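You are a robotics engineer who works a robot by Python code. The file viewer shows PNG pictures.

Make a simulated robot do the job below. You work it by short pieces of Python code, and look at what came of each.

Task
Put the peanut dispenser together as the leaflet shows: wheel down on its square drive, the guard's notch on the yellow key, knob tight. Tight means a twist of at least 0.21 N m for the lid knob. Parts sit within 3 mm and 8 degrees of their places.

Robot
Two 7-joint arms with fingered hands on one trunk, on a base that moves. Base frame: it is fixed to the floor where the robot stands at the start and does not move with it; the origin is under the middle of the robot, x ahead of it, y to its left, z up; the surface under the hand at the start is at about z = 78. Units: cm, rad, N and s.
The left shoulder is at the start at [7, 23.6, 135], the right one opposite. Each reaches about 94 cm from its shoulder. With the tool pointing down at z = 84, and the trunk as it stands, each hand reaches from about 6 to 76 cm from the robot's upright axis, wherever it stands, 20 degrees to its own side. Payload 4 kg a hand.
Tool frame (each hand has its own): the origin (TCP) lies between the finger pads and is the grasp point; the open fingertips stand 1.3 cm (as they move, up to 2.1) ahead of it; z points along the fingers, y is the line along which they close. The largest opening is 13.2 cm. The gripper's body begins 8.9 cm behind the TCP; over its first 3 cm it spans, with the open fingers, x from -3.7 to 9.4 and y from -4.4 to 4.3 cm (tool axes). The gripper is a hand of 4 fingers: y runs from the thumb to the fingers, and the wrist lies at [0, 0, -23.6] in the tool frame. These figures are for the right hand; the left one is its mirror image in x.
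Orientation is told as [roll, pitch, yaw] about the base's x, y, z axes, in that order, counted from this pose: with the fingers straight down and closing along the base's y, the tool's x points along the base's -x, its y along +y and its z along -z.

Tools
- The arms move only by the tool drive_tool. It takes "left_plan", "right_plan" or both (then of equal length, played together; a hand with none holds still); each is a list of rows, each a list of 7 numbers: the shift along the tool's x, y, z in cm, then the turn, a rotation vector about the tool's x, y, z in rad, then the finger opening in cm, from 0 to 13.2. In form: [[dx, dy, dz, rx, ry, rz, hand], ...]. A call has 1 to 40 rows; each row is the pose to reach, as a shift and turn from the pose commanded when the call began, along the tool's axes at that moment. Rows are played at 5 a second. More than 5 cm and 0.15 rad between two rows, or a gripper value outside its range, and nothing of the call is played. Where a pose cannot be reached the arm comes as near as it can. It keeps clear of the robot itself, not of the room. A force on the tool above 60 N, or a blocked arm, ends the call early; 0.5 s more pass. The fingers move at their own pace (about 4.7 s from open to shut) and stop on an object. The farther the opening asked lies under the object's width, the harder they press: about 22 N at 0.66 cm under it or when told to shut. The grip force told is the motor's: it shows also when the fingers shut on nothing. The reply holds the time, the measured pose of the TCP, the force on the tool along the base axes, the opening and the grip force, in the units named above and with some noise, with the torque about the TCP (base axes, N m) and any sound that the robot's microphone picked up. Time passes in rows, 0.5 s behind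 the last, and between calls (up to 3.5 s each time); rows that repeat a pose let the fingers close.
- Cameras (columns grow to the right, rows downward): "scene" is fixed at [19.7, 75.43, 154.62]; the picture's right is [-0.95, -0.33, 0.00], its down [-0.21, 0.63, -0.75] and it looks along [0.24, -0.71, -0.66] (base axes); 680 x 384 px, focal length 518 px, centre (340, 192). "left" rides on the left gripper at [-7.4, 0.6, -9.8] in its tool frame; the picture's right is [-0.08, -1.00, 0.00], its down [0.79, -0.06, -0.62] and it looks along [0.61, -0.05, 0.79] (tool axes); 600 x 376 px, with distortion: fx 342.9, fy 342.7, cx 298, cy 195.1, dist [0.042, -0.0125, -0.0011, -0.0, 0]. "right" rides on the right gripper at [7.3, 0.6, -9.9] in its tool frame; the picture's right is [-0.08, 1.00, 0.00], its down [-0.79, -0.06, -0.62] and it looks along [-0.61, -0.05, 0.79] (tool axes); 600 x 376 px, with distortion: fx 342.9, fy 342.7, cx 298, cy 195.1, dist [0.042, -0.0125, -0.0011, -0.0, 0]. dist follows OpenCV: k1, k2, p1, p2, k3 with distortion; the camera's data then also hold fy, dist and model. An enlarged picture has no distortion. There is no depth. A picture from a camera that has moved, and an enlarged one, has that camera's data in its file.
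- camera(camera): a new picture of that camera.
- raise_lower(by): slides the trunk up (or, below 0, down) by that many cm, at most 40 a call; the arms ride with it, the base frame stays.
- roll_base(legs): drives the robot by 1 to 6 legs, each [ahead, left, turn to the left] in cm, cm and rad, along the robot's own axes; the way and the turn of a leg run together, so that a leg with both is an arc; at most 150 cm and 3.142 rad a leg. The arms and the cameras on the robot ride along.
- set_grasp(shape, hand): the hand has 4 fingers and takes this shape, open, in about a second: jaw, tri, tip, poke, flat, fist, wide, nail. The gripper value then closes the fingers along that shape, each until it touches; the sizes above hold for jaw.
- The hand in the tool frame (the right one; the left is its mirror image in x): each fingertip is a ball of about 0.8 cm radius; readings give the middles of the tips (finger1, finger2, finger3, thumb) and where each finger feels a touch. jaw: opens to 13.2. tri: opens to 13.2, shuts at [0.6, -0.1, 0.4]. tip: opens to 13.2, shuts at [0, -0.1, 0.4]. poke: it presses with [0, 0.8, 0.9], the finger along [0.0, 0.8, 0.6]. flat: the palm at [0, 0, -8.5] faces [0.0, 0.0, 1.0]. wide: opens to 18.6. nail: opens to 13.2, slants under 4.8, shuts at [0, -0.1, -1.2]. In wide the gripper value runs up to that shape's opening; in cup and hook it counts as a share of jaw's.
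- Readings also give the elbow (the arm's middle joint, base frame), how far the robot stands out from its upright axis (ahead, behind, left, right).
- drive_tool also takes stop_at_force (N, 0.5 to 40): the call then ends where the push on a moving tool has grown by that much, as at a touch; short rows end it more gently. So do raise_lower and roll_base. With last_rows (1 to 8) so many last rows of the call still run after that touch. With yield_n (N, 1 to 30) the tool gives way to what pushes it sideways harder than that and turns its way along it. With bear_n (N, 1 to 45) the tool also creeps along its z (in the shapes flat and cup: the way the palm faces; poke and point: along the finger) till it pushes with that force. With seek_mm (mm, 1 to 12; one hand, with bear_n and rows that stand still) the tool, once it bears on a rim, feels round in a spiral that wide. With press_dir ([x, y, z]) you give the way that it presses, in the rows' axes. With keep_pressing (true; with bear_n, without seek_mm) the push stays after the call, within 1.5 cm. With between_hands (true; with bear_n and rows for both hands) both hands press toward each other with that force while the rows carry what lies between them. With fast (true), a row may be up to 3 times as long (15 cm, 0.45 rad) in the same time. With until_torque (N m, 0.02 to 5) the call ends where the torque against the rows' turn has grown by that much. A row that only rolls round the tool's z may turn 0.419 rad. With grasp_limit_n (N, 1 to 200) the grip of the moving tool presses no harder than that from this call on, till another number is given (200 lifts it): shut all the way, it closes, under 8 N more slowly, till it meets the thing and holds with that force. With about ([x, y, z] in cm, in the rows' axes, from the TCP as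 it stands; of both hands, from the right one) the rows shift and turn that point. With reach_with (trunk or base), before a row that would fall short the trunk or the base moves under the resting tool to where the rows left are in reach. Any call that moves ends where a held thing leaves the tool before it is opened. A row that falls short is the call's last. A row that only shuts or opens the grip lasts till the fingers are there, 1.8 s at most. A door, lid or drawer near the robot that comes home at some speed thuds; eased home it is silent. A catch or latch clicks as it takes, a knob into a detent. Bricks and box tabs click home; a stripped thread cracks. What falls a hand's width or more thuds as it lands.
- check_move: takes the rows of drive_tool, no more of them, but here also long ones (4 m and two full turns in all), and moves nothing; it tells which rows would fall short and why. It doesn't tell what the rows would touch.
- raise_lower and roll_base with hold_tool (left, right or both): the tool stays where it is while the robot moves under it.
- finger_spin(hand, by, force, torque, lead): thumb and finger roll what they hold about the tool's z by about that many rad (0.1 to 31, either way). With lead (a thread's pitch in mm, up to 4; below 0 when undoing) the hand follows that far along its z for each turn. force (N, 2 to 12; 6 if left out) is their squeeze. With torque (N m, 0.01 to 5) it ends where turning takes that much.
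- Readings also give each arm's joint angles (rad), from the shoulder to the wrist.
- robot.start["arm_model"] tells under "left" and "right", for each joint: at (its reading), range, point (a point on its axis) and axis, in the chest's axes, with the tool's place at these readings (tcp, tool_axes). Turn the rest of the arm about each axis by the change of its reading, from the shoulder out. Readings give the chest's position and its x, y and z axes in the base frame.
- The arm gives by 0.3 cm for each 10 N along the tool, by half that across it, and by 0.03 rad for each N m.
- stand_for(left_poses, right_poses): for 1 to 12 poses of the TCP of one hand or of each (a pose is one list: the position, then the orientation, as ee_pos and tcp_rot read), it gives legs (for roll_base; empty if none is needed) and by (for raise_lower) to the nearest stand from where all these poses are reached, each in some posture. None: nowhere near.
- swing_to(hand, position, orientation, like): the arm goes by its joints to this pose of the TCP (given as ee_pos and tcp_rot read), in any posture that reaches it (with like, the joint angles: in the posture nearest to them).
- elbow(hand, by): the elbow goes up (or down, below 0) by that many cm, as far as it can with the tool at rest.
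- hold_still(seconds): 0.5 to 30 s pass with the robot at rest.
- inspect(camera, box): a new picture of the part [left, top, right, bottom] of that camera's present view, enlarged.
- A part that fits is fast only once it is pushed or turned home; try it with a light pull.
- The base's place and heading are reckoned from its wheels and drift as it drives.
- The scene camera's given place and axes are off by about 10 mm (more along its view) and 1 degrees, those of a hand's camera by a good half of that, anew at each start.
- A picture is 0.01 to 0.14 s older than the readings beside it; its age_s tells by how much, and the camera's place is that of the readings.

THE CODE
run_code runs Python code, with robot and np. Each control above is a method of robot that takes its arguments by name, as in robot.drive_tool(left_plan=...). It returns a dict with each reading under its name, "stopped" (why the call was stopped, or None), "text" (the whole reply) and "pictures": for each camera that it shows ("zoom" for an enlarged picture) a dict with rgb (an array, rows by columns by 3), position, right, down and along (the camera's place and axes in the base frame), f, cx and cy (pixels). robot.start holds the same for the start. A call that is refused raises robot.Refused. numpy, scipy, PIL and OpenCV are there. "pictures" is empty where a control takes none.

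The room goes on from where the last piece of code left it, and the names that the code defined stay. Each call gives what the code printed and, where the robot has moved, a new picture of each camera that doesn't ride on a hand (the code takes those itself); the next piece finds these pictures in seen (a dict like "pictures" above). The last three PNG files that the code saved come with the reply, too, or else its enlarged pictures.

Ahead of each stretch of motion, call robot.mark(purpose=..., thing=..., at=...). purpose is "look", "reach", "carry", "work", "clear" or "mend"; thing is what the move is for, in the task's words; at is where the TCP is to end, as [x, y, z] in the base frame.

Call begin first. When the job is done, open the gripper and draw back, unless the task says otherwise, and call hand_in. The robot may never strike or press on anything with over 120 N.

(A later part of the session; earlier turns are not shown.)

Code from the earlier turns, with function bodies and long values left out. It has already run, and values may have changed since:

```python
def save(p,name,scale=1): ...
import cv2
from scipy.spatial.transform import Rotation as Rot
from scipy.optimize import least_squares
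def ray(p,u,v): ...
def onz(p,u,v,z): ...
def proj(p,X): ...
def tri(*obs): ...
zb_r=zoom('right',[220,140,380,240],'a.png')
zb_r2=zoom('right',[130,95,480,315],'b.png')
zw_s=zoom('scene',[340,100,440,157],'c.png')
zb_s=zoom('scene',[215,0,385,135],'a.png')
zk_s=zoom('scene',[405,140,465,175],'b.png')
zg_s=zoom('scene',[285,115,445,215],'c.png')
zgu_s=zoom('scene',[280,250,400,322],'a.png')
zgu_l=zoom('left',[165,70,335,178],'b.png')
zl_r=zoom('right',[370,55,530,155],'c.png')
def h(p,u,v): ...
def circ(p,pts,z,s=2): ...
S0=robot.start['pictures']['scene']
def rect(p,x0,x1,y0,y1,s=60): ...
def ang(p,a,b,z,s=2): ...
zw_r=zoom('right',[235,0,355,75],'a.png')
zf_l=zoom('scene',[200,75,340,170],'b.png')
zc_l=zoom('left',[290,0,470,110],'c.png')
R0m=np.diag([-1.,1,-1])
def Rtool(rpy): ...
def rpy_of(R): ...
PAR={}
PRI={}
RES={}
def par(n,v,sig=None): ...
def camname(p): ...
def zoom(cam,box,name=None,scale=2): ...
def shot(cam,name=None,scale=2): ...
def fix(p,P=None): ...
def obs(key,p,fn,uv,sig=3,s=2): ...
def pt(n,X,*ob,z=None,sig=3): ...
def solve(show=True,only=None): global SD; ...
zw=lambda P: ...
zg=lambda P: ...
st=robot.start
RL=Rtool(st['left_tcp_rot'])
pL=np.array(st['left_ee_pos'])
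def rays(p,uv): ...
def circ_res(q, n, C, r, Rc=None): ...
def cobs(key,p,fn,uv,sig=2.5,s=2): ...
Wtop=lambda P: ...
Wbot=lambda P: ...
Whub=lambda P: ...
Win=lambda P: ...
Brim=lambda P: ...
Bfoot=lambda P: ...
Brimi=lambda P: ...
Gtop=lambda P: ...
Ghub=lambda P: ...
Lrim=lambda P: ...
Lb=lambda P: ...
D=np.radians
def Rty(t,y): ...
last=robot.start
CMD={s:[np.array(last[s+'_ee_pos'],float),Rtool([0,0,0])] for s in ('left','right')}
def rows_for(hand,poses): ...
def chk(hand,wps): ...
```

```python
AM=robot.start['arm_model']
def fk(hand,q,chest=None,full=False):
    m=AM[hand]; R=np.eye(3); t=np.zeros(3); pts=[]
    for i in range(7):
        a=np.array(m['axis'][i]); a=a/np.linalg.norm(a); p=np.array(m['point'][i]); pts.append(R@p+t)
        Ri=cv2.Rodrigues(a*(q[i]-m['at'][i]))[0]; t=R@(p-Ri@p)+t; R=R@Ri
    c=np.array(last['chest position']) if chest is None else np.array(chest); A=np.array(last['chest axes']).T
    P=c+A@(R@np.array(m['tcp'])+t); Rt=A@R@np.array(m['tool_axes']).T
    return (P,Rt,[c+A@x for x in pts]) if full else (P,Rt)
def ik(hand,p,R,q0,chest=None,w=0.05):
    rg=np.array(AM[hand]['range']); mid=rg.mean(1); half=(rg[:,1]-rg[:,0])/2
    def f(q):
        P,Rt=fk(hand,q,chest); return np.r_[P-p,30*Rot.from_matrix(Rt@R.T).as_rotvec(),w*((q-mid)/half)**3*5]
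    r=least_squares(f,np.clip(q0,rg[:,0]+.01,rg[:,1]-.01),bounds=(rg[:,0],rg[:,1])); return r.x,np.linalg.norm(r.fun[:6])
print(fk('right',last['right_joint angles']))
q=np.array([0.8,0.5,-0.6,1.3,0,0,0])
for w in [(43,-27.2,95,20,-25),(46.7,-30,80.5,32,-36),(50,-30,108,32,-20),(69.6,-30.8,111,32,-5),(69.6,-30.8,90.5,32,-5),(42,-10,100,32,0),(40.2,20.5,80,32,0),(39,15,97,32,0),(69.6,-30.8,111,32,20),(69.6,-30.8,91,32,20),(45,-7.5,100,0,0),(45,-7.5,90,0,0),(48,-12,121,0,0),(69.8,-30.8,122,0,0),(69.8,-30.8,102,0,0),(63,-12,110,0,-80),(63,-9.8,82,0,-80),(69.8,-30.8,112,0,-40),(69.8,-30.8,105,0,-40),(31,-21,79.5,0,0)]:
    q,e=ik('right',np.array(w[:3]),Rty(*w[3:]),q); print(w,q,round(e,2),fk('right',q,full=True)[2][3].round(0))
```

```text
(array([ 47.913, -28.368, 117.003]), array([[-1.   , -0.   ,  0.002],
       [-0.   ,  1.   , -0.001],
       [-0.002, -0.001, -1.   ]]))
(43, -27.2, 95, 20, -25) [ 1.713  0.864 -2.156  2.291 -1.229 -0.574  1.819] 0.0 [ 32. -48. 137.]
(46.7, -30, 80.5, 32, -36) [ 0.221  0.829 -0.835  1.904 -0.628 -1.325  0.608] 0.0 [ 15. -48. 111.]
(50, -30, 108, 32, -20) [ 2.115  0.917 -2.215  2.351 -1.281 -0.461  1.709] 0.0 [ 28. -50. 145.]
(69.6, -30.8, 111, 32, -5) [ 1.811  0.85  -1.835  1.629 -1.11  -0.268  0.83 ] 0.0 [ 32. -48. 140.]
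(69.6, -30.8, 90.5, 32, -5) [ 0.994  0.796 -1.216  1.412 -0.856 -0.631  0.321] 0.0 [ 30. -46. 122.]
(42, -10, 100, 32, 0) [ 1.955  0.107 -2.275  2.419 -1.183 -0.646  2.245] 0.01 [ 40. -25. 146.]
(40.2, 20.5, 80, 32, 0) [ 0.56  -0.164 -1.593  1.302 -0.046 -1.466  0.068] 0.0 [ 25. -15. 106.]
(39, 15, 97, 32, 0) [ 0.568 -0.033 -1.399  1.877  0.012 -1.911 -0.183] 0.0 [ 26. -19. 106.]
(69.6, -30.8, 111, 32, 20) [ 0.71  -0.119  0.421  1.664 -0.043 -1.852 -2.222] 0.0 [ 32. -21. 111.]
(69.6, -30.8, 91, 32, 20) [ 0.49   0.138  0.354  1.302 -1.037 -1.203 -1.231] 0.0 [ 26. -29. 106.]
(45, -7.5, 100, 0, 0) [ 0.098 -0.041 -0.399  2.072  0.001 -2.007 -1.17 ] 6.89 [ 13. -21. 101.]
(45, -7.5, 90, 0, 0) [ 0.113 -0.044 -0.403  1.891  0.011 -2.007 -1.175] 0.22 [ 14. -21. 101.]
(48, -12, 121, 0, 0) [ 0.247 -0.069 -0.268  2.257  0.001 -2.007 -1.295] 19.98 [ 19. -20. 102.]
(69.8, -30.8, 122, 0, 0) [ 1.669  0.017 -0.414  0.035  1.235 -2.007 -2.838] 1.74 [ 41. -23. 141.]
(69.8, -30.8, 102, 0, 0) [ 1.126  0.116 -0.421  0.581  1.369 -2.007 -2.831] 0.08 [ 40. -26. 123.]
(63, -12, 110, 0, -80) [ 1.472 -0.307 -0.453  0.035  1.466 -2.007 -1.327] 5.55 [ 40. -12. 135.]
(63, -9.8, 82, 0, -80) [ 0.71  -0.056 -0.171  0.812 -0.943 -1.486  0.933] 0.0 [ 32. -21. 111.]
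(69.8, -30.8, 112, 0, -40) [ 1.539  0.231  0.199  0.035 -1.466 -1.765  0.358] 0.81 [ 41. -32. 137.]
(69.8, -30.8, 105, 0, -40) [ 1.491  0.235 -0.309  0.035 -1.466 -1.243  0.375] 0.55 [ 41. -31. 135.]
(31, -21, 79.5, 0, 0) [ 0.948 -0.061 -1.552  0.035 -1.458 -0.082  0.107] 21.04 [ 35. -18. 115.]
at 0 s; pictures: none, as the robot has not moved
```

```python
rg=np.array(AM['right']['range'])
def margin(q): return np.minimum(q-rg[:,0],rg[:,1]-q)
WP=[(43,-27.2,95,20,-25),(46.7,-30,80.5,32,-36),(58,-30,108,32,-20),(69.6,-30.8,111,32,-5),(69.6,-30.8,90.5,32,-5),(45,-10,100,32,0),(40.2,20.5,80,32,0),(39,15,97,32,0),(69.6,-30.8,111,32,20),(69.6,-30.8,91,32,20),(45,-7.5,100,0,0),(45,-7.5,90,0,0),(52,-15,121,0,0),(69.8,-30.8,122,0,0),(69.8,-30.8,102,0,0),(63,-12,110,0,-80),(63,-9.8,82,0,-80),(63,-9.8,82,0,90),(69.8,-30.8,105,0,-40),(69.8,-30.8,105,0,90),(31,-21,79.5,0,0),(31,-21,79.5,0,90)]
for dz in (0,9):
  ch=np.array(last['chest position'])+[0,0,dz]
  for w in WP:
    q,e=ik('right',np.array(w[:3]),Rty(*w[3:]),np.array([1.5,.8,-1.8,1.8,-1,-.4,1.0]),ch); print(dz,w,q.round(2),round(e,2),margin(q).min().round(2),margin(q).argmin()+1,fk('right',q,ch,full=True)[2][3].round(0))
```

```text
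0 (43, -27.2, 95, 20, -25) [ 1.71  0.86 -2.16  2.29 -1.23 -0.57  1.82] 0.0 0.22 4 [ 32. -48. 137.]
0 (46.7, -30, 80.5, 32, -36) [ 0.22  0.83 -0.84  1.9  -0.63 -1.33  0.61] 0.0 0.61 4 [ 15. -48. 111.]
0 (58, -30, 108, 32, -20) [ 1.99  0.86 -2.1   2.06 -1.23 -0.42  1.49] 0.0 0.24 5 [ 30. -48. 144.]
0 (69.6, -30.8, 111, 32, -5) [ 1.81  0.85 -1.83  1.63 -1.11 -0.27  0.83] 0.0 0.36 5 [ 32. -48. 140.]
0 (69.6, -30.8, 90.5, 32, -5) [ 0.99  0.8  -1.22  1.41 -0.86 -0.63  0.32] 0.0 0.61 5 [ 30. -46. 122.]
0 (45, -10, 100, 32, 0) [ 1.91  0.22 -2.23  2.34 -1.17 -0.63  2.06] 0.01 0.17 4 [ 40. -29. 145.]
0 (40.2, 20.5, 80, 32, 0) [ 0.56 -0.16 -1.59  1.3  -0.05 -1.47  0.07] 0.0 0.24 2 [ 25. -15. 106.]
0 (39, 15, 97, 32, 0) [ 1.63 -0.4  -1.94  1.76 -1.47 -0.48  2.22] 1.22 0.0 2 [ 38.  -7. 136.]
0 (69.6, -30.8, 111, 32, 20) [ 1.7   0.96 -1.68  1.57 -1.03 -0.07  0.26] 0.0 0.44 5 [ 29. -50. 138.]
0 (69.6, -30.8, 91, 32, 20) [ 1.03  0.87 -1.26  1.36 -0.8  -0.29 -0.12] 0.0 0.67 5 [ 29. -48. 123.]
0 (45, -7.5, 100, 0, 0) [ 1.88  0.34 -2.08  1.96 -1.09  0.12  1.58] 0.0 0.37 5 [ 40. -32. 144.]
0 (45, -7.5, 90, 0, 0) [ 1.59  0.33 -2.06  1.81 -1.1  -0.09  1.46] 0.0 0.37 5 [ 41. -32. 134.]
0 (52, -15, 121, 0, 0) [ 2.38  0.42 -2.2   1.79 -1.18  0.65  1.26] 0.0 0.29 5 [ 31. -35. 158.]
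0 (69.8, -30.8, 122, 0, 0) [ 2.04  0.16 -2.57  0.6  -1.47  0.98  0.26] 0.75 0.0 5 [ 39. -28. 148.]
0 (69.8, -30.8, 102, 0, 0) [ 1.74  0.31 -2.29  0.74 -1.21  0.59  0.48] 0.0 0.26 5 [ 41. -32. 139.]
0 (63, -12, 110, 0, -80) [ 1.98  0.21 -2.17  1.26 -1.21  0.53  2.42] 0.0 0.26 5 [ 39. -28. 147.]
0 (63, -9.8, 82, 0, -80) [ 1.26  0.06 -1.78  0.65 -1.19 -0.01  2.02] 0.0 0.28 5 [ 40. -23. 124.]
0 (63, -9.8, 82, 0, 90) [ 1.3   0.05 -1.91  0.69 -1.14  0.09 -0.87] 0.0 0.33 5 [ 40. -23. 125.]
0 (69.8, -30.8, 105, 0, -40) [ 1.8   0.31 -2.33  0.77 -1.22  0.64  1.19] 0.01 0.23 3 [ 40. -32. 141.]
0 (69.8, -30.8, 105, 0, 90) [ 1.8   0.31 -2.34  0.77 -1.22  0.64 -1.07] 0.01 0.23 3 [ 40. -32. 141.]
0 (31, -21, 79.5, 0, 0) [ 1.05  0.84 -1.86  2.07 -1.1  -0.62  1.12] 0.0 0.37 5 [ 29. -48. 122.]
0 (31, -21, 79.5, 0, 90) [ 1.05  0.84 -1.86  2.07 -1.1  -0.62 -0.45] 0.0 0.37 5 [ 29. -48. 122.]
9 (43, -27.2, 95, 20, -25) [ 1.24  0.92 -1.87  2.09 -1.15 -0.79  1.55] 0.0 0.31 5 [ 29. -49. 136.]
9 (46.7, -30, 80.5, 32, -36) [-0.    0.59 -0.77  1.64  0.35 -1.13 -0.39] 0.0 0.88 6 [  9. -41. 114.]
9 (58, -30, 108, 32, -20) [ 1.62  0.9  -1.92  1.97 -1.16 -0.64  1.36] 0.0 0.3 5 [ 31. -49. 144.]
9 (69.6, -30.8, 111, 32, -5) [ 1.49  0.86 -1.63  1.58 -1.02 -0.44  0.69] 0.0 0.44 5 [ 32. -48. 142.]
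9 (69.6, -30.8, 90.5, 32, -5) [ 0.63  0.62 -0.8   1.21 -0.61 -0.73 -0.19] 0.0 0.85 5 [ 26. -42. 121.]
9 (45, -10, 100, 32, 0) [ 1.55  0.32 -2.18  2.15 -1.2  -0.89  1.84] 0.01 0.26 5 [ 41. -32. 141.]
9 (40.2, 20.5, 80, 32, 0) [ 0.46 -0.26 -1.67  0.94  0.19 -1.2  -0.09] 0.0 0.14 2 [ 22. -12. 115.]
9 (39, 15, 97, 32, 0) [ 0.54  0.01 -1.47  1.71 -0.15 -1.7   0.05] 0.0 0.3 6 [ 25. -21. 114.]
9 (69.6, -30.8, 111, 32, 20) [ 1.39  0.95 -1.51  1.52 -0.93 -0.19  0.13] 0.0 0.54 5 [ 29. -50. 140.]
9 (69.6, -30.8, 91, 32, 20) [ 0.79  0.73 -1.04  1.13 -0.69 -0.31 -0.4 ] 0.0 0.78 5 [ 28. -45. 126.]
9 (45, -7.5, 100, 0, 0) [ 1.62  0.33 -2.06  1.83 -1.1  -0.07  1.47] 0.0 0.37 5 [ 41. -32. 144.]
9 (45, -7.5, 90, 0, 0) [ 1.32  0.32 -1.97  1.6  -1.1  -0.26  1.26] 0.0 0.37 5 [ 40. -32. 134.]
9 (52, -15, 121, 0, 0) [ 2.17  0.46 -2.16  1.84 -1.15  0.44  1.31] 0.0 0.32 5 [ 35. -37. 161.]
9 (69.8, -30.8, 122, 0, 0) [ 1.97  0.26 -2.5   0.8  -1.23  0.83  0.51] 0.01 0.07 3 [ 39. -31. 155.]
9 (69.8, -30.8, 102, 0, 0) [ 1.54  0.25 -2.26  0.55 -1.12  0.56  0.45] 0.01 0.3 3 [ 41. -30. 141.]
9 (63, -12, 110, 0, -80) [ 1.77  0.23 -2.08  1.21 -1.2   0.35  2.39] 0.0 0.27 5 [ 41. -29. 150.]
9 (63, -9.8, 82, 0, -80) [ 0.74 -0.07 -0.32  0.5  -0.46 -1.2   0.55] 0.0 0.33 2 [ 33. -20. 121.]
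9 (63, -9.8, 82, 0, 90) [ 1.13 -0.19 -2.57  0.29 -0.74  0.6  -0.59] 0.26 0.0 3 [ 37. -15. 127.]
9 (69.8, -30.8, 105, 0, -40) [ 1.6   0.28 -2.24  0.62 -1.17  0.54  1.14] 0.01 0.3 5 [ 41. -31. 143.]
9 (69.8, -30.8, 105, 0, 90) [ 1.6   0.28 -2.24  0.63 -1.17  0.54 -1.12] 0.01 0.3 5 [ 41. -31. 143.]
9 (31, -21, 79.5, 0, 0) [ 0.62  0.8  -1.52  1.79 -0.97 -0.73  0.73] 0.0 0.49 5 [ 23. -46. 123.]
9 (31, -21, 79.5, 0, 90) [ 0.63  0.8  -1.52  1.79 -0.97 -0.73 -0.84] 0.0 0.49 5 [ 23. -46. 123.]
at 0 s; pictures: none, as the robot has not moved
```

```python
WP=[(45,-28.6,93,20,-25),(46.7,-30,80.5,32,-36),(52,-30,96,32,-28),(58,-30,108,32,-20),(69.6,-30.8,111,32,-5),(69.6,-30.8,90.5,32,-5),(50,-12,100,32,15),(42,3,96,32,30),(40.2,20.5,80,32,30),(40,18,88,32,30),(69.6,-30.8,111,32,50),(69.6,-30.8,91,32,50),(45,-7.5,90,0,0),(52,-15,121,0,0),(69.8,-30.8,121,0,0),(69.8,-30.8,102,0,0),(63,-9.8,82,0,-80),(69.8,-30.8,105,0,-40),(31,-21,79.5,0,0)]
for dx,dy in ((5,0),(6,2)):
  ch=np.array(last['chest position'])+[dx,dy,0]
  for w in WP:
    q,e=ik('right',np.array(w[:3]),Rty(*w[3:]),np.array([1.5,.8,-1.8,1.8,-1,-.4,1.0]),ch); print(dx,w,q.round(2),round(e,2),margin(q).min().round(2),margin(q).argmin()+1,fk('right',q,ch,full=True)[2][3].round(0))
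Sf=fix(S0)
print('table edge',onz(Sf,494,131,78),onz(Sf,357,383,78),'leg',onz(Sf,435,321,0),'base',onz(Sf,425,345,25),onz(Sf,489,316,25))
print('globe bot',circ(fix(zg_s),[(430,545),(655,702),(883,560)],78.08))
for z in (89,90,91): print(z,circ(fix(zg_s),[(454,195),(660,76),(869,195),(665,322)],z))
print('knob',circ(fix(zk_s),[(542,350),(582,294),(668,270),(748,281),(826,323),(850,379),(815,432),(732,457),(640,444),(562,402)],79.7))
```

```text
5 (45, -28.6, 93, 20, -25) [ 1.6   0.95 -2.12  2.34 -1.24 -0.69  1.78] 0.01 0.18 4 [ 34. -50. 134.]
5 (46.7, -30, 80.5, 32, -36) [ 0.24  0.94 -1.    2.02 -0.6  -1.35  0.75] 0.0 0.49 4 [ 19. -50. 113.]
5 (52, -30, 96, 32, -28) [ 1.73  0.81 -2.23  2.26 -1.27 -0.77  1.93] 0.01 0.2 5 [ 38. -47. 137.]
5 (58, -30, 108, 32, -20) [ 2.07  0.9  -2.17  2.25 -1.26 -0.44  1.62] 0.0 0.2 5 [ 34. -49. 145.]
5 (69.6, -30.8, 111, 32, -5) [ 1.87  0.95 -1.88  1.84 -1.14 -0.31  0.94] 0.0 0.32 5 [ 34. -50. 141.]
5 (69.6, -30.8, 90.5, 32, -5) [ 0.96  0.91 -1.26  1.62 -0.86 -0.68  0.43] 0.0 0.61 5 [ 32. -49. 122.]
5 (50, -12, 100, 32, 15) [ 1.7   0.64 -2.03  2.39 -1.12 -0.75  1.38] 0.0 0.12 4 [ 41. -42. 138.]
5 (42, 3, 96, 32, 30) [ 1.67  0.04 -2.11  2.29 -1.15 -0.82  1.67] 0.01 0.22 4 [ 47. -22. 137.]
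5 (40.2, 20.5, 80, 32, 30) [ 0.39  0.02 -1.57  1.56  0.34 -1.25 -0.82] 0.0 0.42 2 [ 25. -21. 103.]
5 (40, 18, 88, 32, 30) [ 0.48  0.09 -1.43  1.84 -0.33 -1.47 -0.26] 0.0 0.5 2 [ 29. -24. 104.]
5 (69.6, -30.8, 111, 32, 50) [ 1.73  1.06 -1.71  1.56 -1.03  0.26 -0.29] 0.0 0.44 5 [ 32. -52. 138.]
5 (69.6, -30.8, 91, 32, 50) [ 1.11  0.96 -1.4   1.34 -0.83  0.1  -0.57] 0.0 0.63 5 [ 33. -50. 126.]
5 (45, -7.5, 90, 0, 0) [ 1.6   0.34 -2.08  1.97 -1.1  -0.17  1.59] 0.0 0.37 5 [ 46. -32. 134.]
5 (52, -15, 121, 0, 0) [ 2.42  0.51 -2.14  1.99 -1.18  0.62  1.39] 0.0 0.28 5 [ 34. -38. 158.]
5 (69.8, -30.8, 121, 0, 0) [ 2.23  0.37 -2.49  1.13 -1.27  0.82  0.59] 0.0 0.07 3 [ 40. -34. 153.]
5 (69.8, -30.8, 102, 0, 0) [ 1.82  0.52 -2.19  1.15 -1.2   0.39  0.64] 0.0 0.27 5 [ 43. -39. 141.]
5 (63, -9.8, 82, 0, -80) [ 1.28  0.22 -1.81  1.06 -1.17 -0.1   2.25] 0.0 0.29 5 [ 45. -28. 125.]
5 (69.8, -30.8, 105, 0, -40) [ 1.89  0.51 -2.23  1.17 -1.21  0.44  1.35] 0.0 0.25 5 [ 43. -38. 143.]
5 (31, -21, 79.5, 0, 0) [ 0.96  0.88 -1.85  2.17 -1.11 -0.73  1.17] 0.0 0.34 4 [ 32. -49. 120.]
6 (45, -28.6, 93, 20, -25) [ 1.54  1.07 -2.06  2.36 -1.24 -0.71  1.68] 0.01 0.15 4 [ 32. -51. 133.]
6 (46.7, -30, 80.5, 32, -36) [ 0.29  1.02 -1.09  2.04 -0.57 -1.3   0.79] 0.0 0.47 4 [ 20. -50. 116.]
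6 (52, -30, 96, 32, -28) [ 1.69  0.93 -2.17  2.28 -1.27 -0.82  1.84] 0.01 0.19 5 [ 36. -48. 136.]
6 (58, -30, 108, 32, -20) [ 2.06  1.   -2.15  2.27 -1.28 -0.46  1.56] 0.0 0.19 5 [ 33. -49. 143.]
6 (69.6, -30.8, 111, 32, -5) [ 1.86  1.01 -1.86  1.87 -1.15 -0.31  0.89] 0.0 0.32 5 [ 33. -49. 140.]
6 (69.6, -30.8, 90.5, 32, -5) [ 0.93  0.96 -1.23  1.65 -0.84 -0.66  0.4 ] 0.0 0.63 5 [ 32. -48. 123.]
6 (50, -12, 100, 32, 15) [ 1.67  0.74 -2.01  2.44 -1.13 -0.78  1.31] 0.01 0.08 4 [ 41. -43. 137.]
6 (42, 3, 96, 32, 30) [ 1.68  0.05 -2.14  2.36 -1.15 -0.86  1.71] 0.01 0.16 4 [ 48. -21. 137.]
6 (40.2, 20.5, 80, 32, 30) [ 0.34  0.06 -1.57  1.62  0.5  -1.25 -0.97] 0.0 0.46 2 [ 25. -21. 102.]
6 (40, 18, 88, 32, 30) [ 0.48  0.15 -1.44  1.9  -0.41 -1.48 -0.18] 0.0 0.52 6 [ 29. -24. 104.]
6 (69.6, -30.8, 111, 32, 50) [ 1.73  1.11 -1.71  1.57 -1.04  0.28 -0.32] 0.0 0.42 5 [ 31. -51. 138.]
6 (69.6, -30.8, 91, 32, 50) [ 1.1   1.   -1.39  1.35 -0.83  0.12 -0.59] 0.0 0.63 5 [ 32. -49. 126.]
6 (45, -7.5, 90, 0, 0) [ 1.59  0.4  -2.08  2.03 -1.1  -0.2   1.58] 0.0 0.36 5 [ 46. -33. 134.]
6 (52, -15, 121, 0, 0) [ 2.44  0.57 -2.15  2.04 -1.2   0.61  1.37] 0.0 0.26 5 [ 34. -38. 158.]
6 (69.8, -30.8, 121, 0, 0) [ 2.25  0.42 -2.49  1.17 -1.28  0.79  0.57] 0.0 0.08 3 [ 40. -34. 154.]
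6 (69.8, -30.8, 102, 0, 0) [ 1.83  0.58 -2.19  1.2  -1.2   0.37  0.62] 0.0 0.26 5 [ 43. -38. 141.]
6 (63, -9.8, 82, 0, -80) [ 1.29  0.3  -1.82  1.15 -1.16 -0.12  2.26] 0.0 0.3 5 [ 46. -29. 125.]
6 (69.8, -30.8, 105, 0, -40) [ 1.9   0.57 -2.23  1.22 -1.22  0.42  1.33] 0.0 0.25 5 [ 43. -38. 143.]
6 (31, -21, 79.5, 0, 0) [ 0.87  0.97 -1.77  2.19 -1.09 -0.76  1.07] 0.0 0.32 4 [ 30. -49. 120.]
table edge [ 20.452 -37.122  78.   ] [31.757 36.894 78.   ] leg [ 25.849 -32.547   0.   ] base [25.853 -6.477 25.   ] [ 10.415 -21.863  25.   ]
globe bot (array([45.101, -6.942]), np.float64(6.47), 0.0)
89 (array([45.721, -8.88 ]), np.float64(5.609), 0.015)
90 (array([45.318, -7.583]), np.float64(5.522), 0.015)
91 (array([44.914, -6.285]), np.float64(5.435), 0.015)
knob (array([ 31.697, -20.293]), np.float64(1.579), 0.017)
at 0 s; pictures: none, as the robot has not moved
```

```python
q0=np.array(last['right_joint angles']); ch=np.array(last['chest position'])+[5,0,0]
for w,qi in [((45,-28.6,95,20,-25),[1.6,.95,-2.12,2.34,-1.24,-.69,1.78]),((46,-29,96,12,-20),[1.6,.95,-2.12,2.34,-1.24,-.69,1.78])]:
    q1,e=ik('right',np.array(w[:3]),Rty(*w[3:]),np.array(qi),ch); print(w,q1)
    for s in np.linspace(0,1,11):
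        P,R,pts=fk('right',q0+(q1-q0)*s,ch,True); print(round(s,1),P.round(0),R[:,2].round(2),pts[3].round(0),pts[5].round(0))
```

```text
(45, -28.6, 95, 20, -25) [ 1.706  0.938 -2.175  2.379 -1.25  -0.631  1.833]
0.0 [ 53. -28. 117.] [ 0. -0. -1.] [ 30. -46. 155.] [ 53. -28. 141.]
0.1 [ 52. -39. 117.] [ 0.09 -0.06 -0.99] [ 24. -50. 154.] [ 50. -37. 141.]
0.2 [ 49. -46. 115.] [ 0.12 -0.08 -0.99] [ 19. -53. 152.] [ 46. -44. 138.]
0.3 [ 45. -49. 111.] [ 0.13 -0.06 -0.99] [ 15. -56. 148.] [ 42. -48. 134.]
0.4 [ 43. -48. 105.] [ 0.13 -0.   -0.99] [ 13. -58. 142.] [ 40. -48. 129.]
0.5 [ 42. -44. 100.] [ 0.13  0.06 -0.99] [ 14. -58. 137.] [ 39. -45. 124.]
0.6 [ 42. -38.  97.] [ 0.13  0.1  -0.99] [ 16. -58. 133.] [ 39. -40. 120.]
0.7 [ 43. -32.  95.] [ 0.13  0.11 -0.99] [ 21. -57. 130.] [ 40. -35. 118.]
0.8 [ 43. -28.  94.] [ 0.15  0.07 -0.99] [ 26. -55. 130.] [ 39. -30. 117.]
0.9 [ 44. -27.  94.] [ 0.21 -0.02 -0.98] [ 31. -53. 132.] [ 39. -26. 117.]
1.0 [ 45. -29.  95.] [ 0.31 -0.14 -0.94] [ 35. -50. 136.] [ 38. -25. 117.]
(46, -29, 96, 12, -20) [ 1.713  1.039 -2.07   2.296 -1.233 -0.4    1.555]
0.0 [ 53. -28. 117.] [ 0. -0. -1.] [ 30. -46. 155.] [ 53. -28. 141.]
0.1 [ 52. -38. 118.] [ 0.08 -0.05 -1.  ] [ 24. -50. 155.] [ 50. -37. 141.]
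0.2 [ 49. -45. 116.] [ 0.12 -0.06 -0.99] [ 19. -53. 153.] [ 46. -44. 140.]
0.3 [ 46. -49. 113.] [ 0.14 -0.03 -0.99] [ 15. -56. 149.] [ 43. -48. 136.]
0.4 [ 44. -48. 108.] [ 0.15  0.03 -0.99] [ 13. -57. 144.] [ 40. -49. 131.]
0.5 [ 43. -45. 103.] [ 0.14  0.1  -0.98] [ 13. -58. 139.] [ 40. -47. 126.]
0.6 [ 43. -40.  99.] [ 0.13  0.16 -0.98] [ 15. -58. 135.] [ 40. -44. 123.]
0.7 [ 44. -34.  97.] [ 0.12  0.18 -0.98] [ 19. -58. 132.] [ 41. -39. 120.]
0.8 [ 44. -30.  96.] [ 0.11  0.15 -0.98] [ 24. -56. 131.] [ 42. -34. 119.]
0.9 [ 45. -28.  95.] [ 0.14  0.06 -0.99] [ 28. -54. 133.] [ 42. -30. 119.]
1.0 [ 46. -29.  96.] [ 0.2  -0.07 -0.98] [ 32. -52. 136.] [ 41. -27. 119.]
at 0 s; pictures: none, as the robot has not moved
```

```python
robot.mark(purpose='reach',thing='wheel',at=[46.8,-30,80.6])
last=robot.roll_base(legs=[[5,0,0]]); print(last['text'])
last=robot.set_grasp(shape='tip',hand='right'); print(last['text'])
r1=shot('right','a.png'); r1b=zoom('right',[200,95,400,220],'b.png'); s1b=zoom('scene',[180,10,400,134],'c.png')
```

```text
time: 1.6
left_ee_pos: [58.42, 15.32, 106.13]
left_tcp_rot: [0.004, 0.005, 0.0]
left_contact_force: [-0.3, 0.1, 0.2]
left_torque: [-0.03, 0.01, -0.01]
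left_opening: 13.18
left_finger_force: 0.1
left_shape: jaw
left_fingertips: [[-2.26, 7.38, 0.43], [0.04, 7.42, 0.52], [2.23, 7.43, 0.53], [-0.01, -7.65, 0.36]]
left_joint angles: [1.906, 0.524, -1.958, 1.772, -1.302, 0.239, -1.916]
left_elbow: [42.15, 38.56, 144.1]
right_ee_pos: [53.5, -28.46, 116.49]
right_tcp_rot: [0.0, 0.005, 0.001]
right_contact_force: [0.3, -0.5, -0.6]
right_torque: [-0.02, -0.02, -0.02]
right_opening: 13.18
right_finger_force: 0.1
right_shape: jaw
right_fingertips: [[2.29, 7.4, 0.47], [-0.02, 7.38, 0.54], [-2.29, 7.35, 0.46], [-0.01, -7.49, 0.43]]
right_joint angles: [-0.667, 2.381, 0.757, 2.002, -1.21, 0.506, 1.072]
right_elbow: [30.19, -45.82, 154.6]
trunk travel left (down, up): [-82.9, 11.1]
robot x, y, heading: [5.22, 0.17, -0.005]
stands out: [63.4, 28.8, 46.0, 54.3]
chest position: [5.72, -0.0, 134.89]
chest axes: [[1.0, -0.0002, -0.0063], [0.0002, 1.0, 0.0004], [0.0063, -0.0004, 1.0]]
time: 2.5
left_ee_pos: [57.93, 15.19, 106.33]
left_tcp_rot: [0.002, 0.002, 0.0]
left_contact_force: [0.5, -0.9, -1.3]
left_torque: [0.01, 0.04, 0.01]
left_opening: 13.18
left_finger_force: 0.1
left_shape: jaw
left_fingertips: [[-2.26, 7.38, 0.43], [0.04, 7.42, 0.52], [2.23, 7.43, 0.53], [-0.01, -7.65, 0.36]]
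left_joint angles: [1.906, 0.524, -1.958, 1.772, -1.302, 0.239, -1.918]
left_elbow: [41.82, 38.28, 144.21]
right_ee_pos: [53.06, -28.34, 116.8]
right_tcp_rot: [0.0, 0.001, -0.001]
right_contact_force: [-0.1, 0.4, 0.6]
right_torque: [0.03, -0.03, 0.0]
right_opening: 13.19
right_finger_force: 0.0
right_shape: tip
right_fingertips: [[2.29, 10.11, -1.11], [-0.02, 7.38, 0.54], [-2.36, 10.07, -1.08], [-0.04, -7.64, 0.47]]
right_joint angles: [-0.665, 2.381, 0.757, 2.002, -1.21, 0.506, 1.072]
right_elbow: [30.19, -45.82, 154.6]
trunk travel left (down, up): [-82.9, 11.1]
robot x, y, heading: [5.17, 0.17, -0.005]
stands out: [63.1, 28.8, 46.0, 54.3]
chest position: [5.36, -0.12, 135.0]
chest axes: [[1.0, -0.0003, -0.0032], [0.0003, 1.0, 0.0005], [0.0032, -0.0005, 1.0]]
at 2 s; pictures: scene, a.png, b.png, c.png
```

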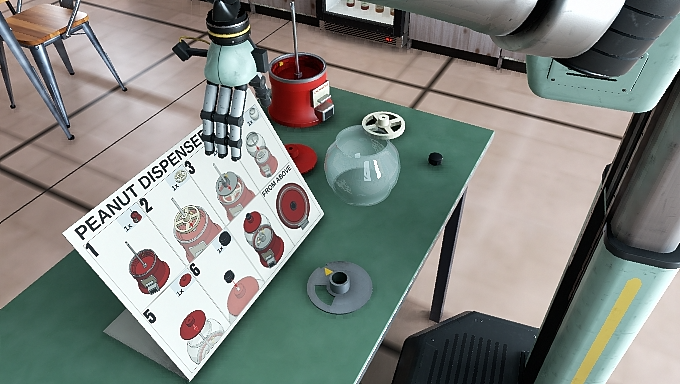

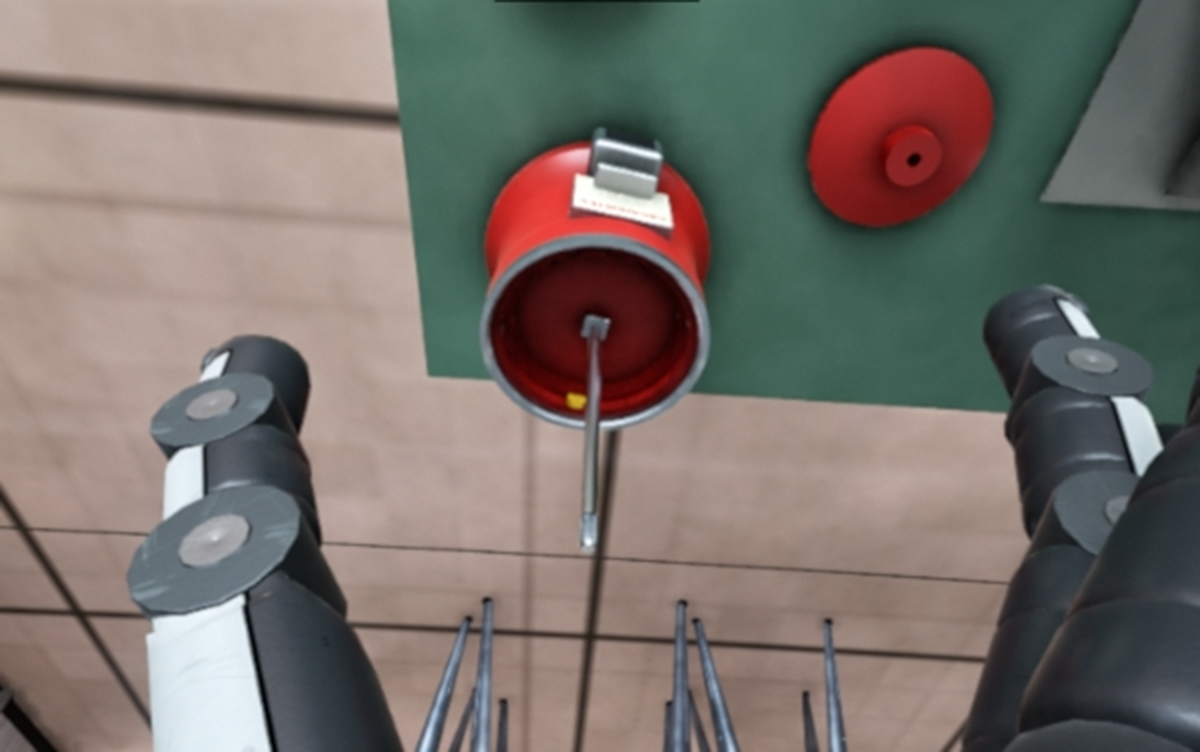

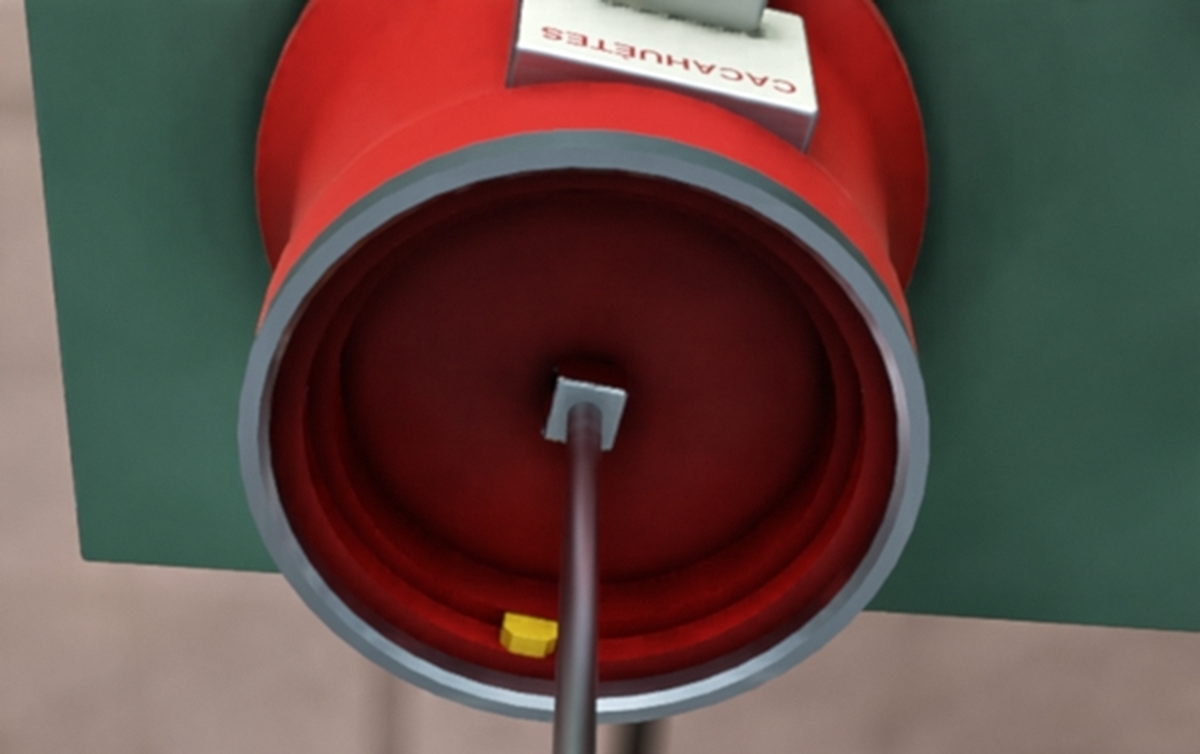

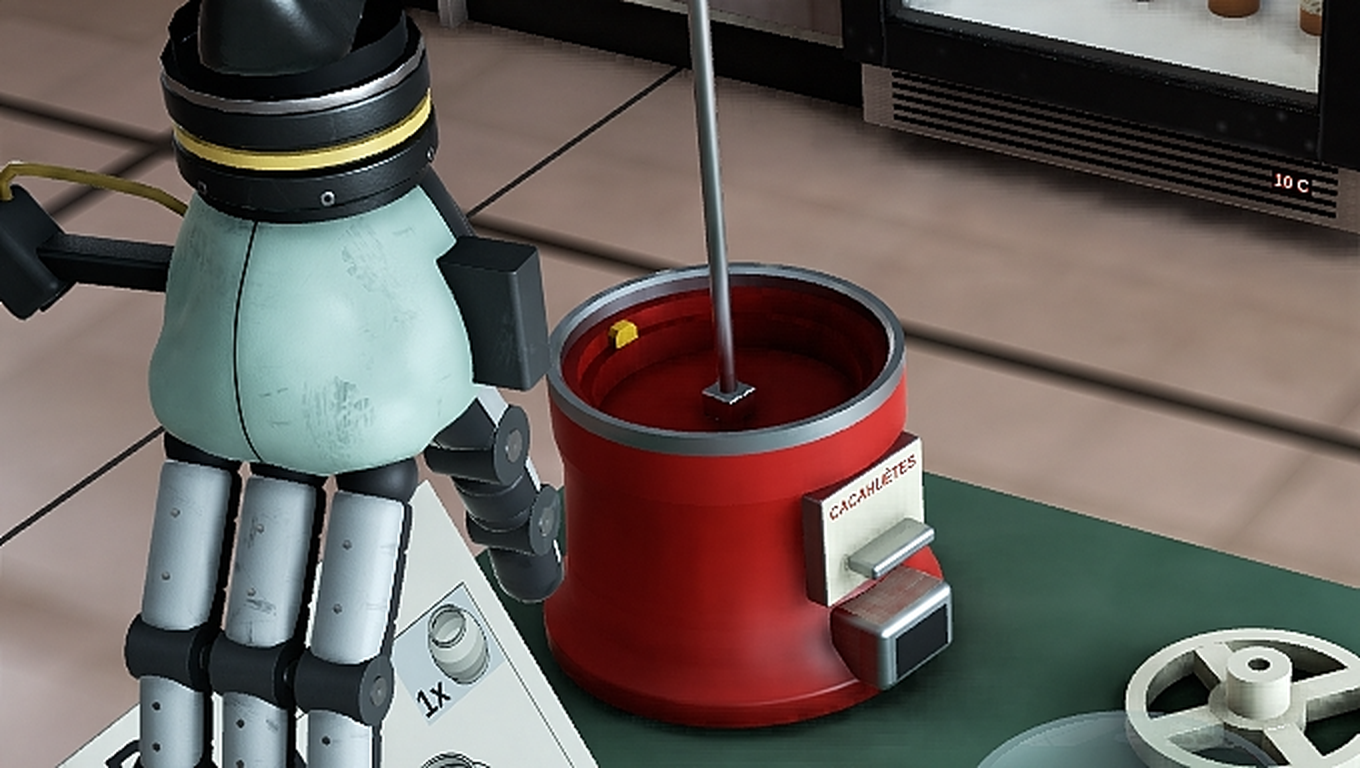

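```python
r1c=zoom('right',[170,110,430,285],'a.png'); s1c=zoom('scene',[245,40,357,103],'b.png')
p4=zoom('scene',[180,92,340,188]); save(p4,'c.png',2)
r1b=zoom('right',[200,95,400,220])
print(r1c['position'],r1['position'],r1c['along'],r1['along'])
```

```text
[ 45.84 -27.84 126.45] [ 45.84 -27.84 126.45] [ 0.613 -0.048 -0.788] [ 0.613 -0.048 -0.788]
at 2 s; pictures: a.png, b.png, c.png
```

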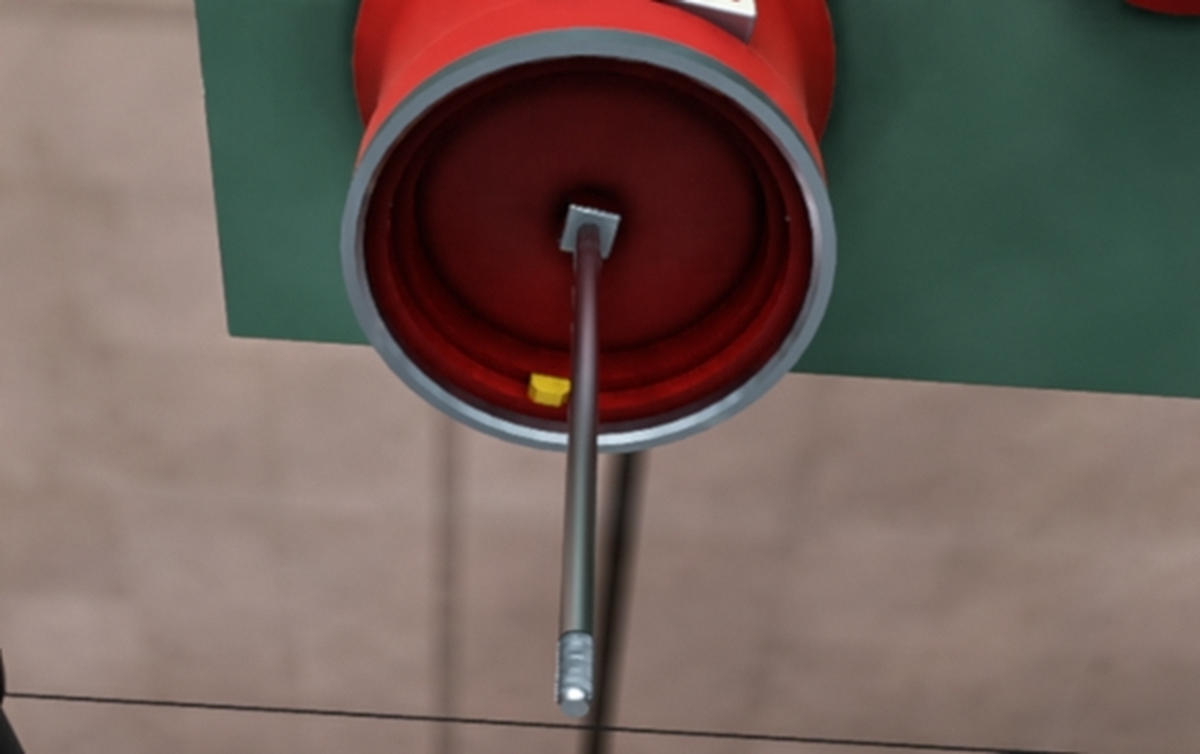

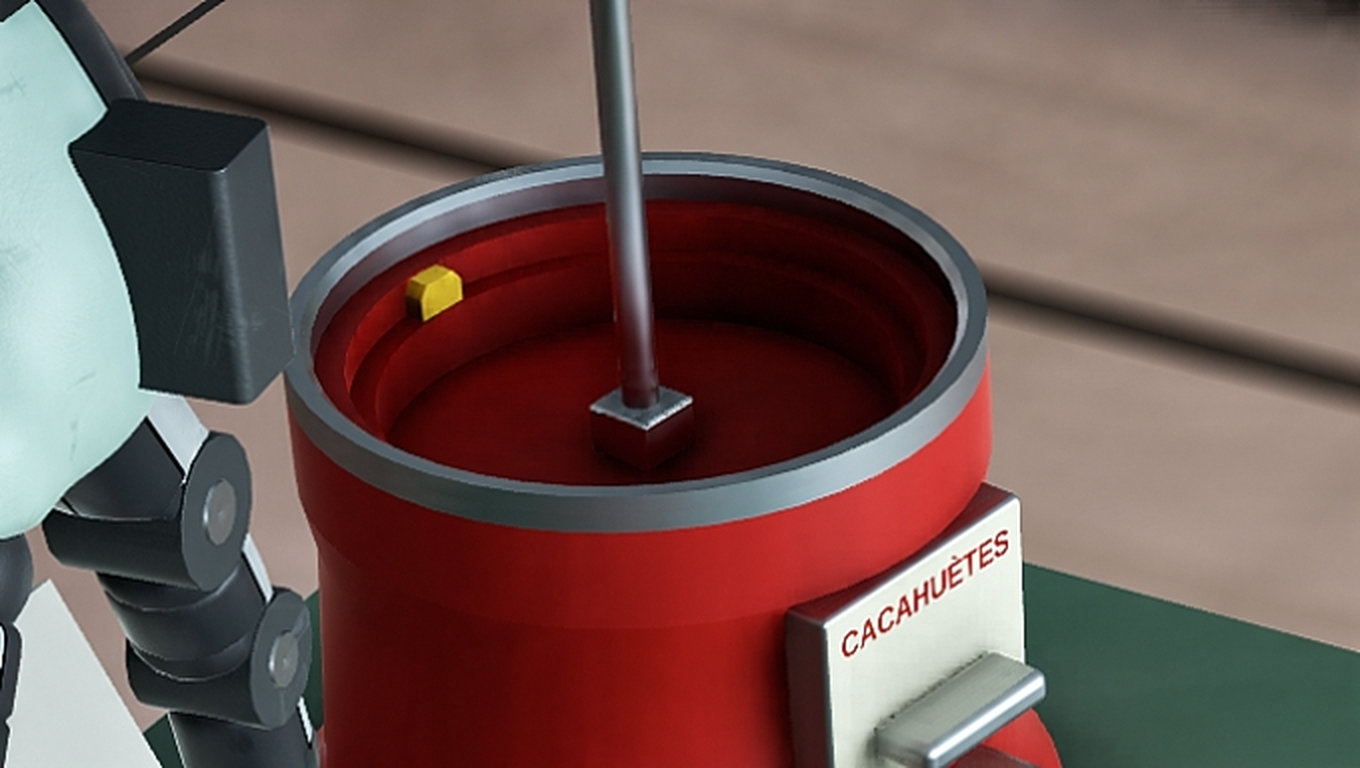

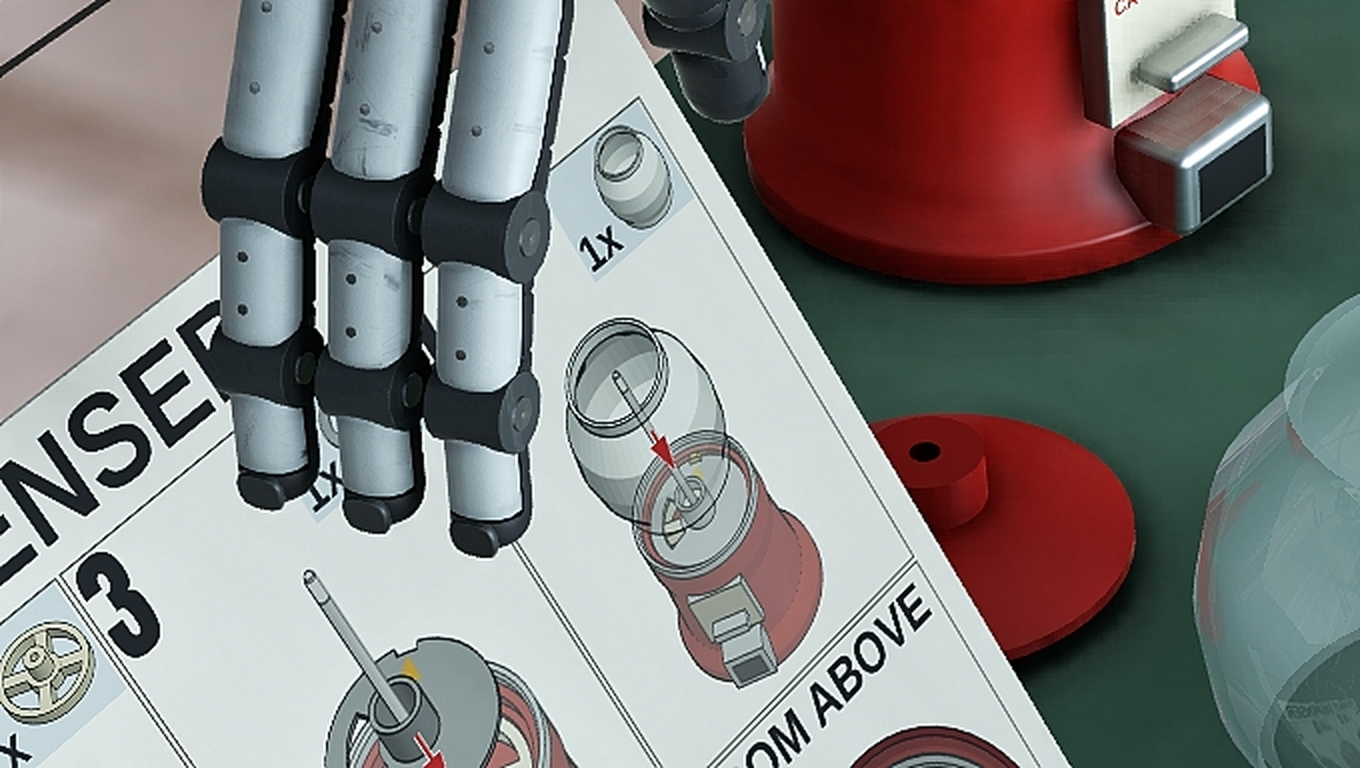

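```python
def brief(r,hand='right'):
    print('t',r['time'],'stop',r['stopped'],'pos',r[hand+'_ee_pos'],'rot',np.degrees(r[hand+'_tcp_rot']).round(2),'F',r[hand+'_contact_force'],'Tq',r[hand+'_torque'],'open',r[hand+'_opening'],'grip',r[hand+'_finger_force'])
    print('  tips',r[hand+'_fingertips'],'q',r[hand+'_joint angles'])
    known=set(robot.start.keys())
    ex={k:v for k,v in r.items() if k not in known}
    if ex: print('  extra',ex)
    for l in r['text'].split('\n'):
        if l.split(':')[0] not in known and l.split(':')[0] not in ex: print('  >>',l)
robot.mark(purpose='reach',thing='wheel',at=[46.8,-30,80.6])
w=(45,-28.6,93,22,-30); q1,e=ik('right',np.array(w[:3]),Rty(*w[3:]),np.array([1.3,.95,-1.9,2.3,-1.2,-.9,1.6])); print(q1)
last=robot.swing_to(hand='right',position=list(w[:3]),orientation=[0,-D(w[3]),D(w[4])],like=list(map(float,q1))); brief(last)
```

```text
[ 1.662  0.852 -2.216  2.335 -1.253 -0.698  1.984]
t 8.6 stop None pos [45.07, -28.63, 93.09] rot [  0.   -21.72 -30.02] F [-0.1, -0.3, -0.7] Tq [0.01, -0.04, -0.01] open 13.18 grip 0.0
  tips [[2.38, 10.27, -1.22], [-0.02, 7.38, 0.54], [-2.23, 10.23, -1.23], [-0.04, -7.64, 0.47]] q [1.644, 0.867, -2.187, 2.349, -1.279, -0.702, 1.991]
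at 9 s; pictures: scene
```

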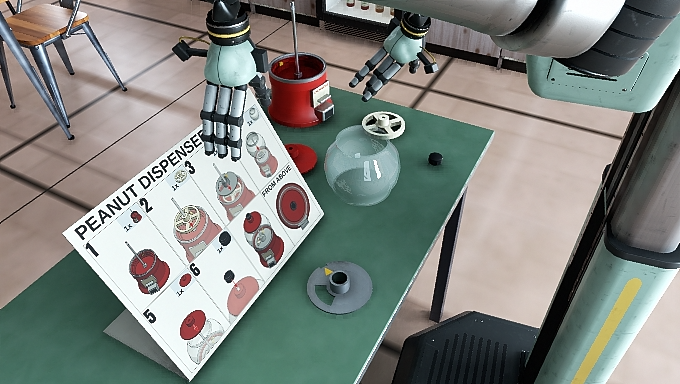

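```python
r2=shot('right','a.png'); print(proj(fix(r2),[np.r_[PAR['W'],80],PAR['rod'],PAR['lidh'],PAR['p1']]))
r2w=zoom('right',[185,0,405,138],'b.png')
s2=zoom('scene',[300,20,500,140],'c.png')
```

```text
[[299.241  26.455]
 [487.049 518.739]
 [722.025  61.474]
 [470.006 218.827]]
at 9 s; pictures: a.png, b.png, c.png
```

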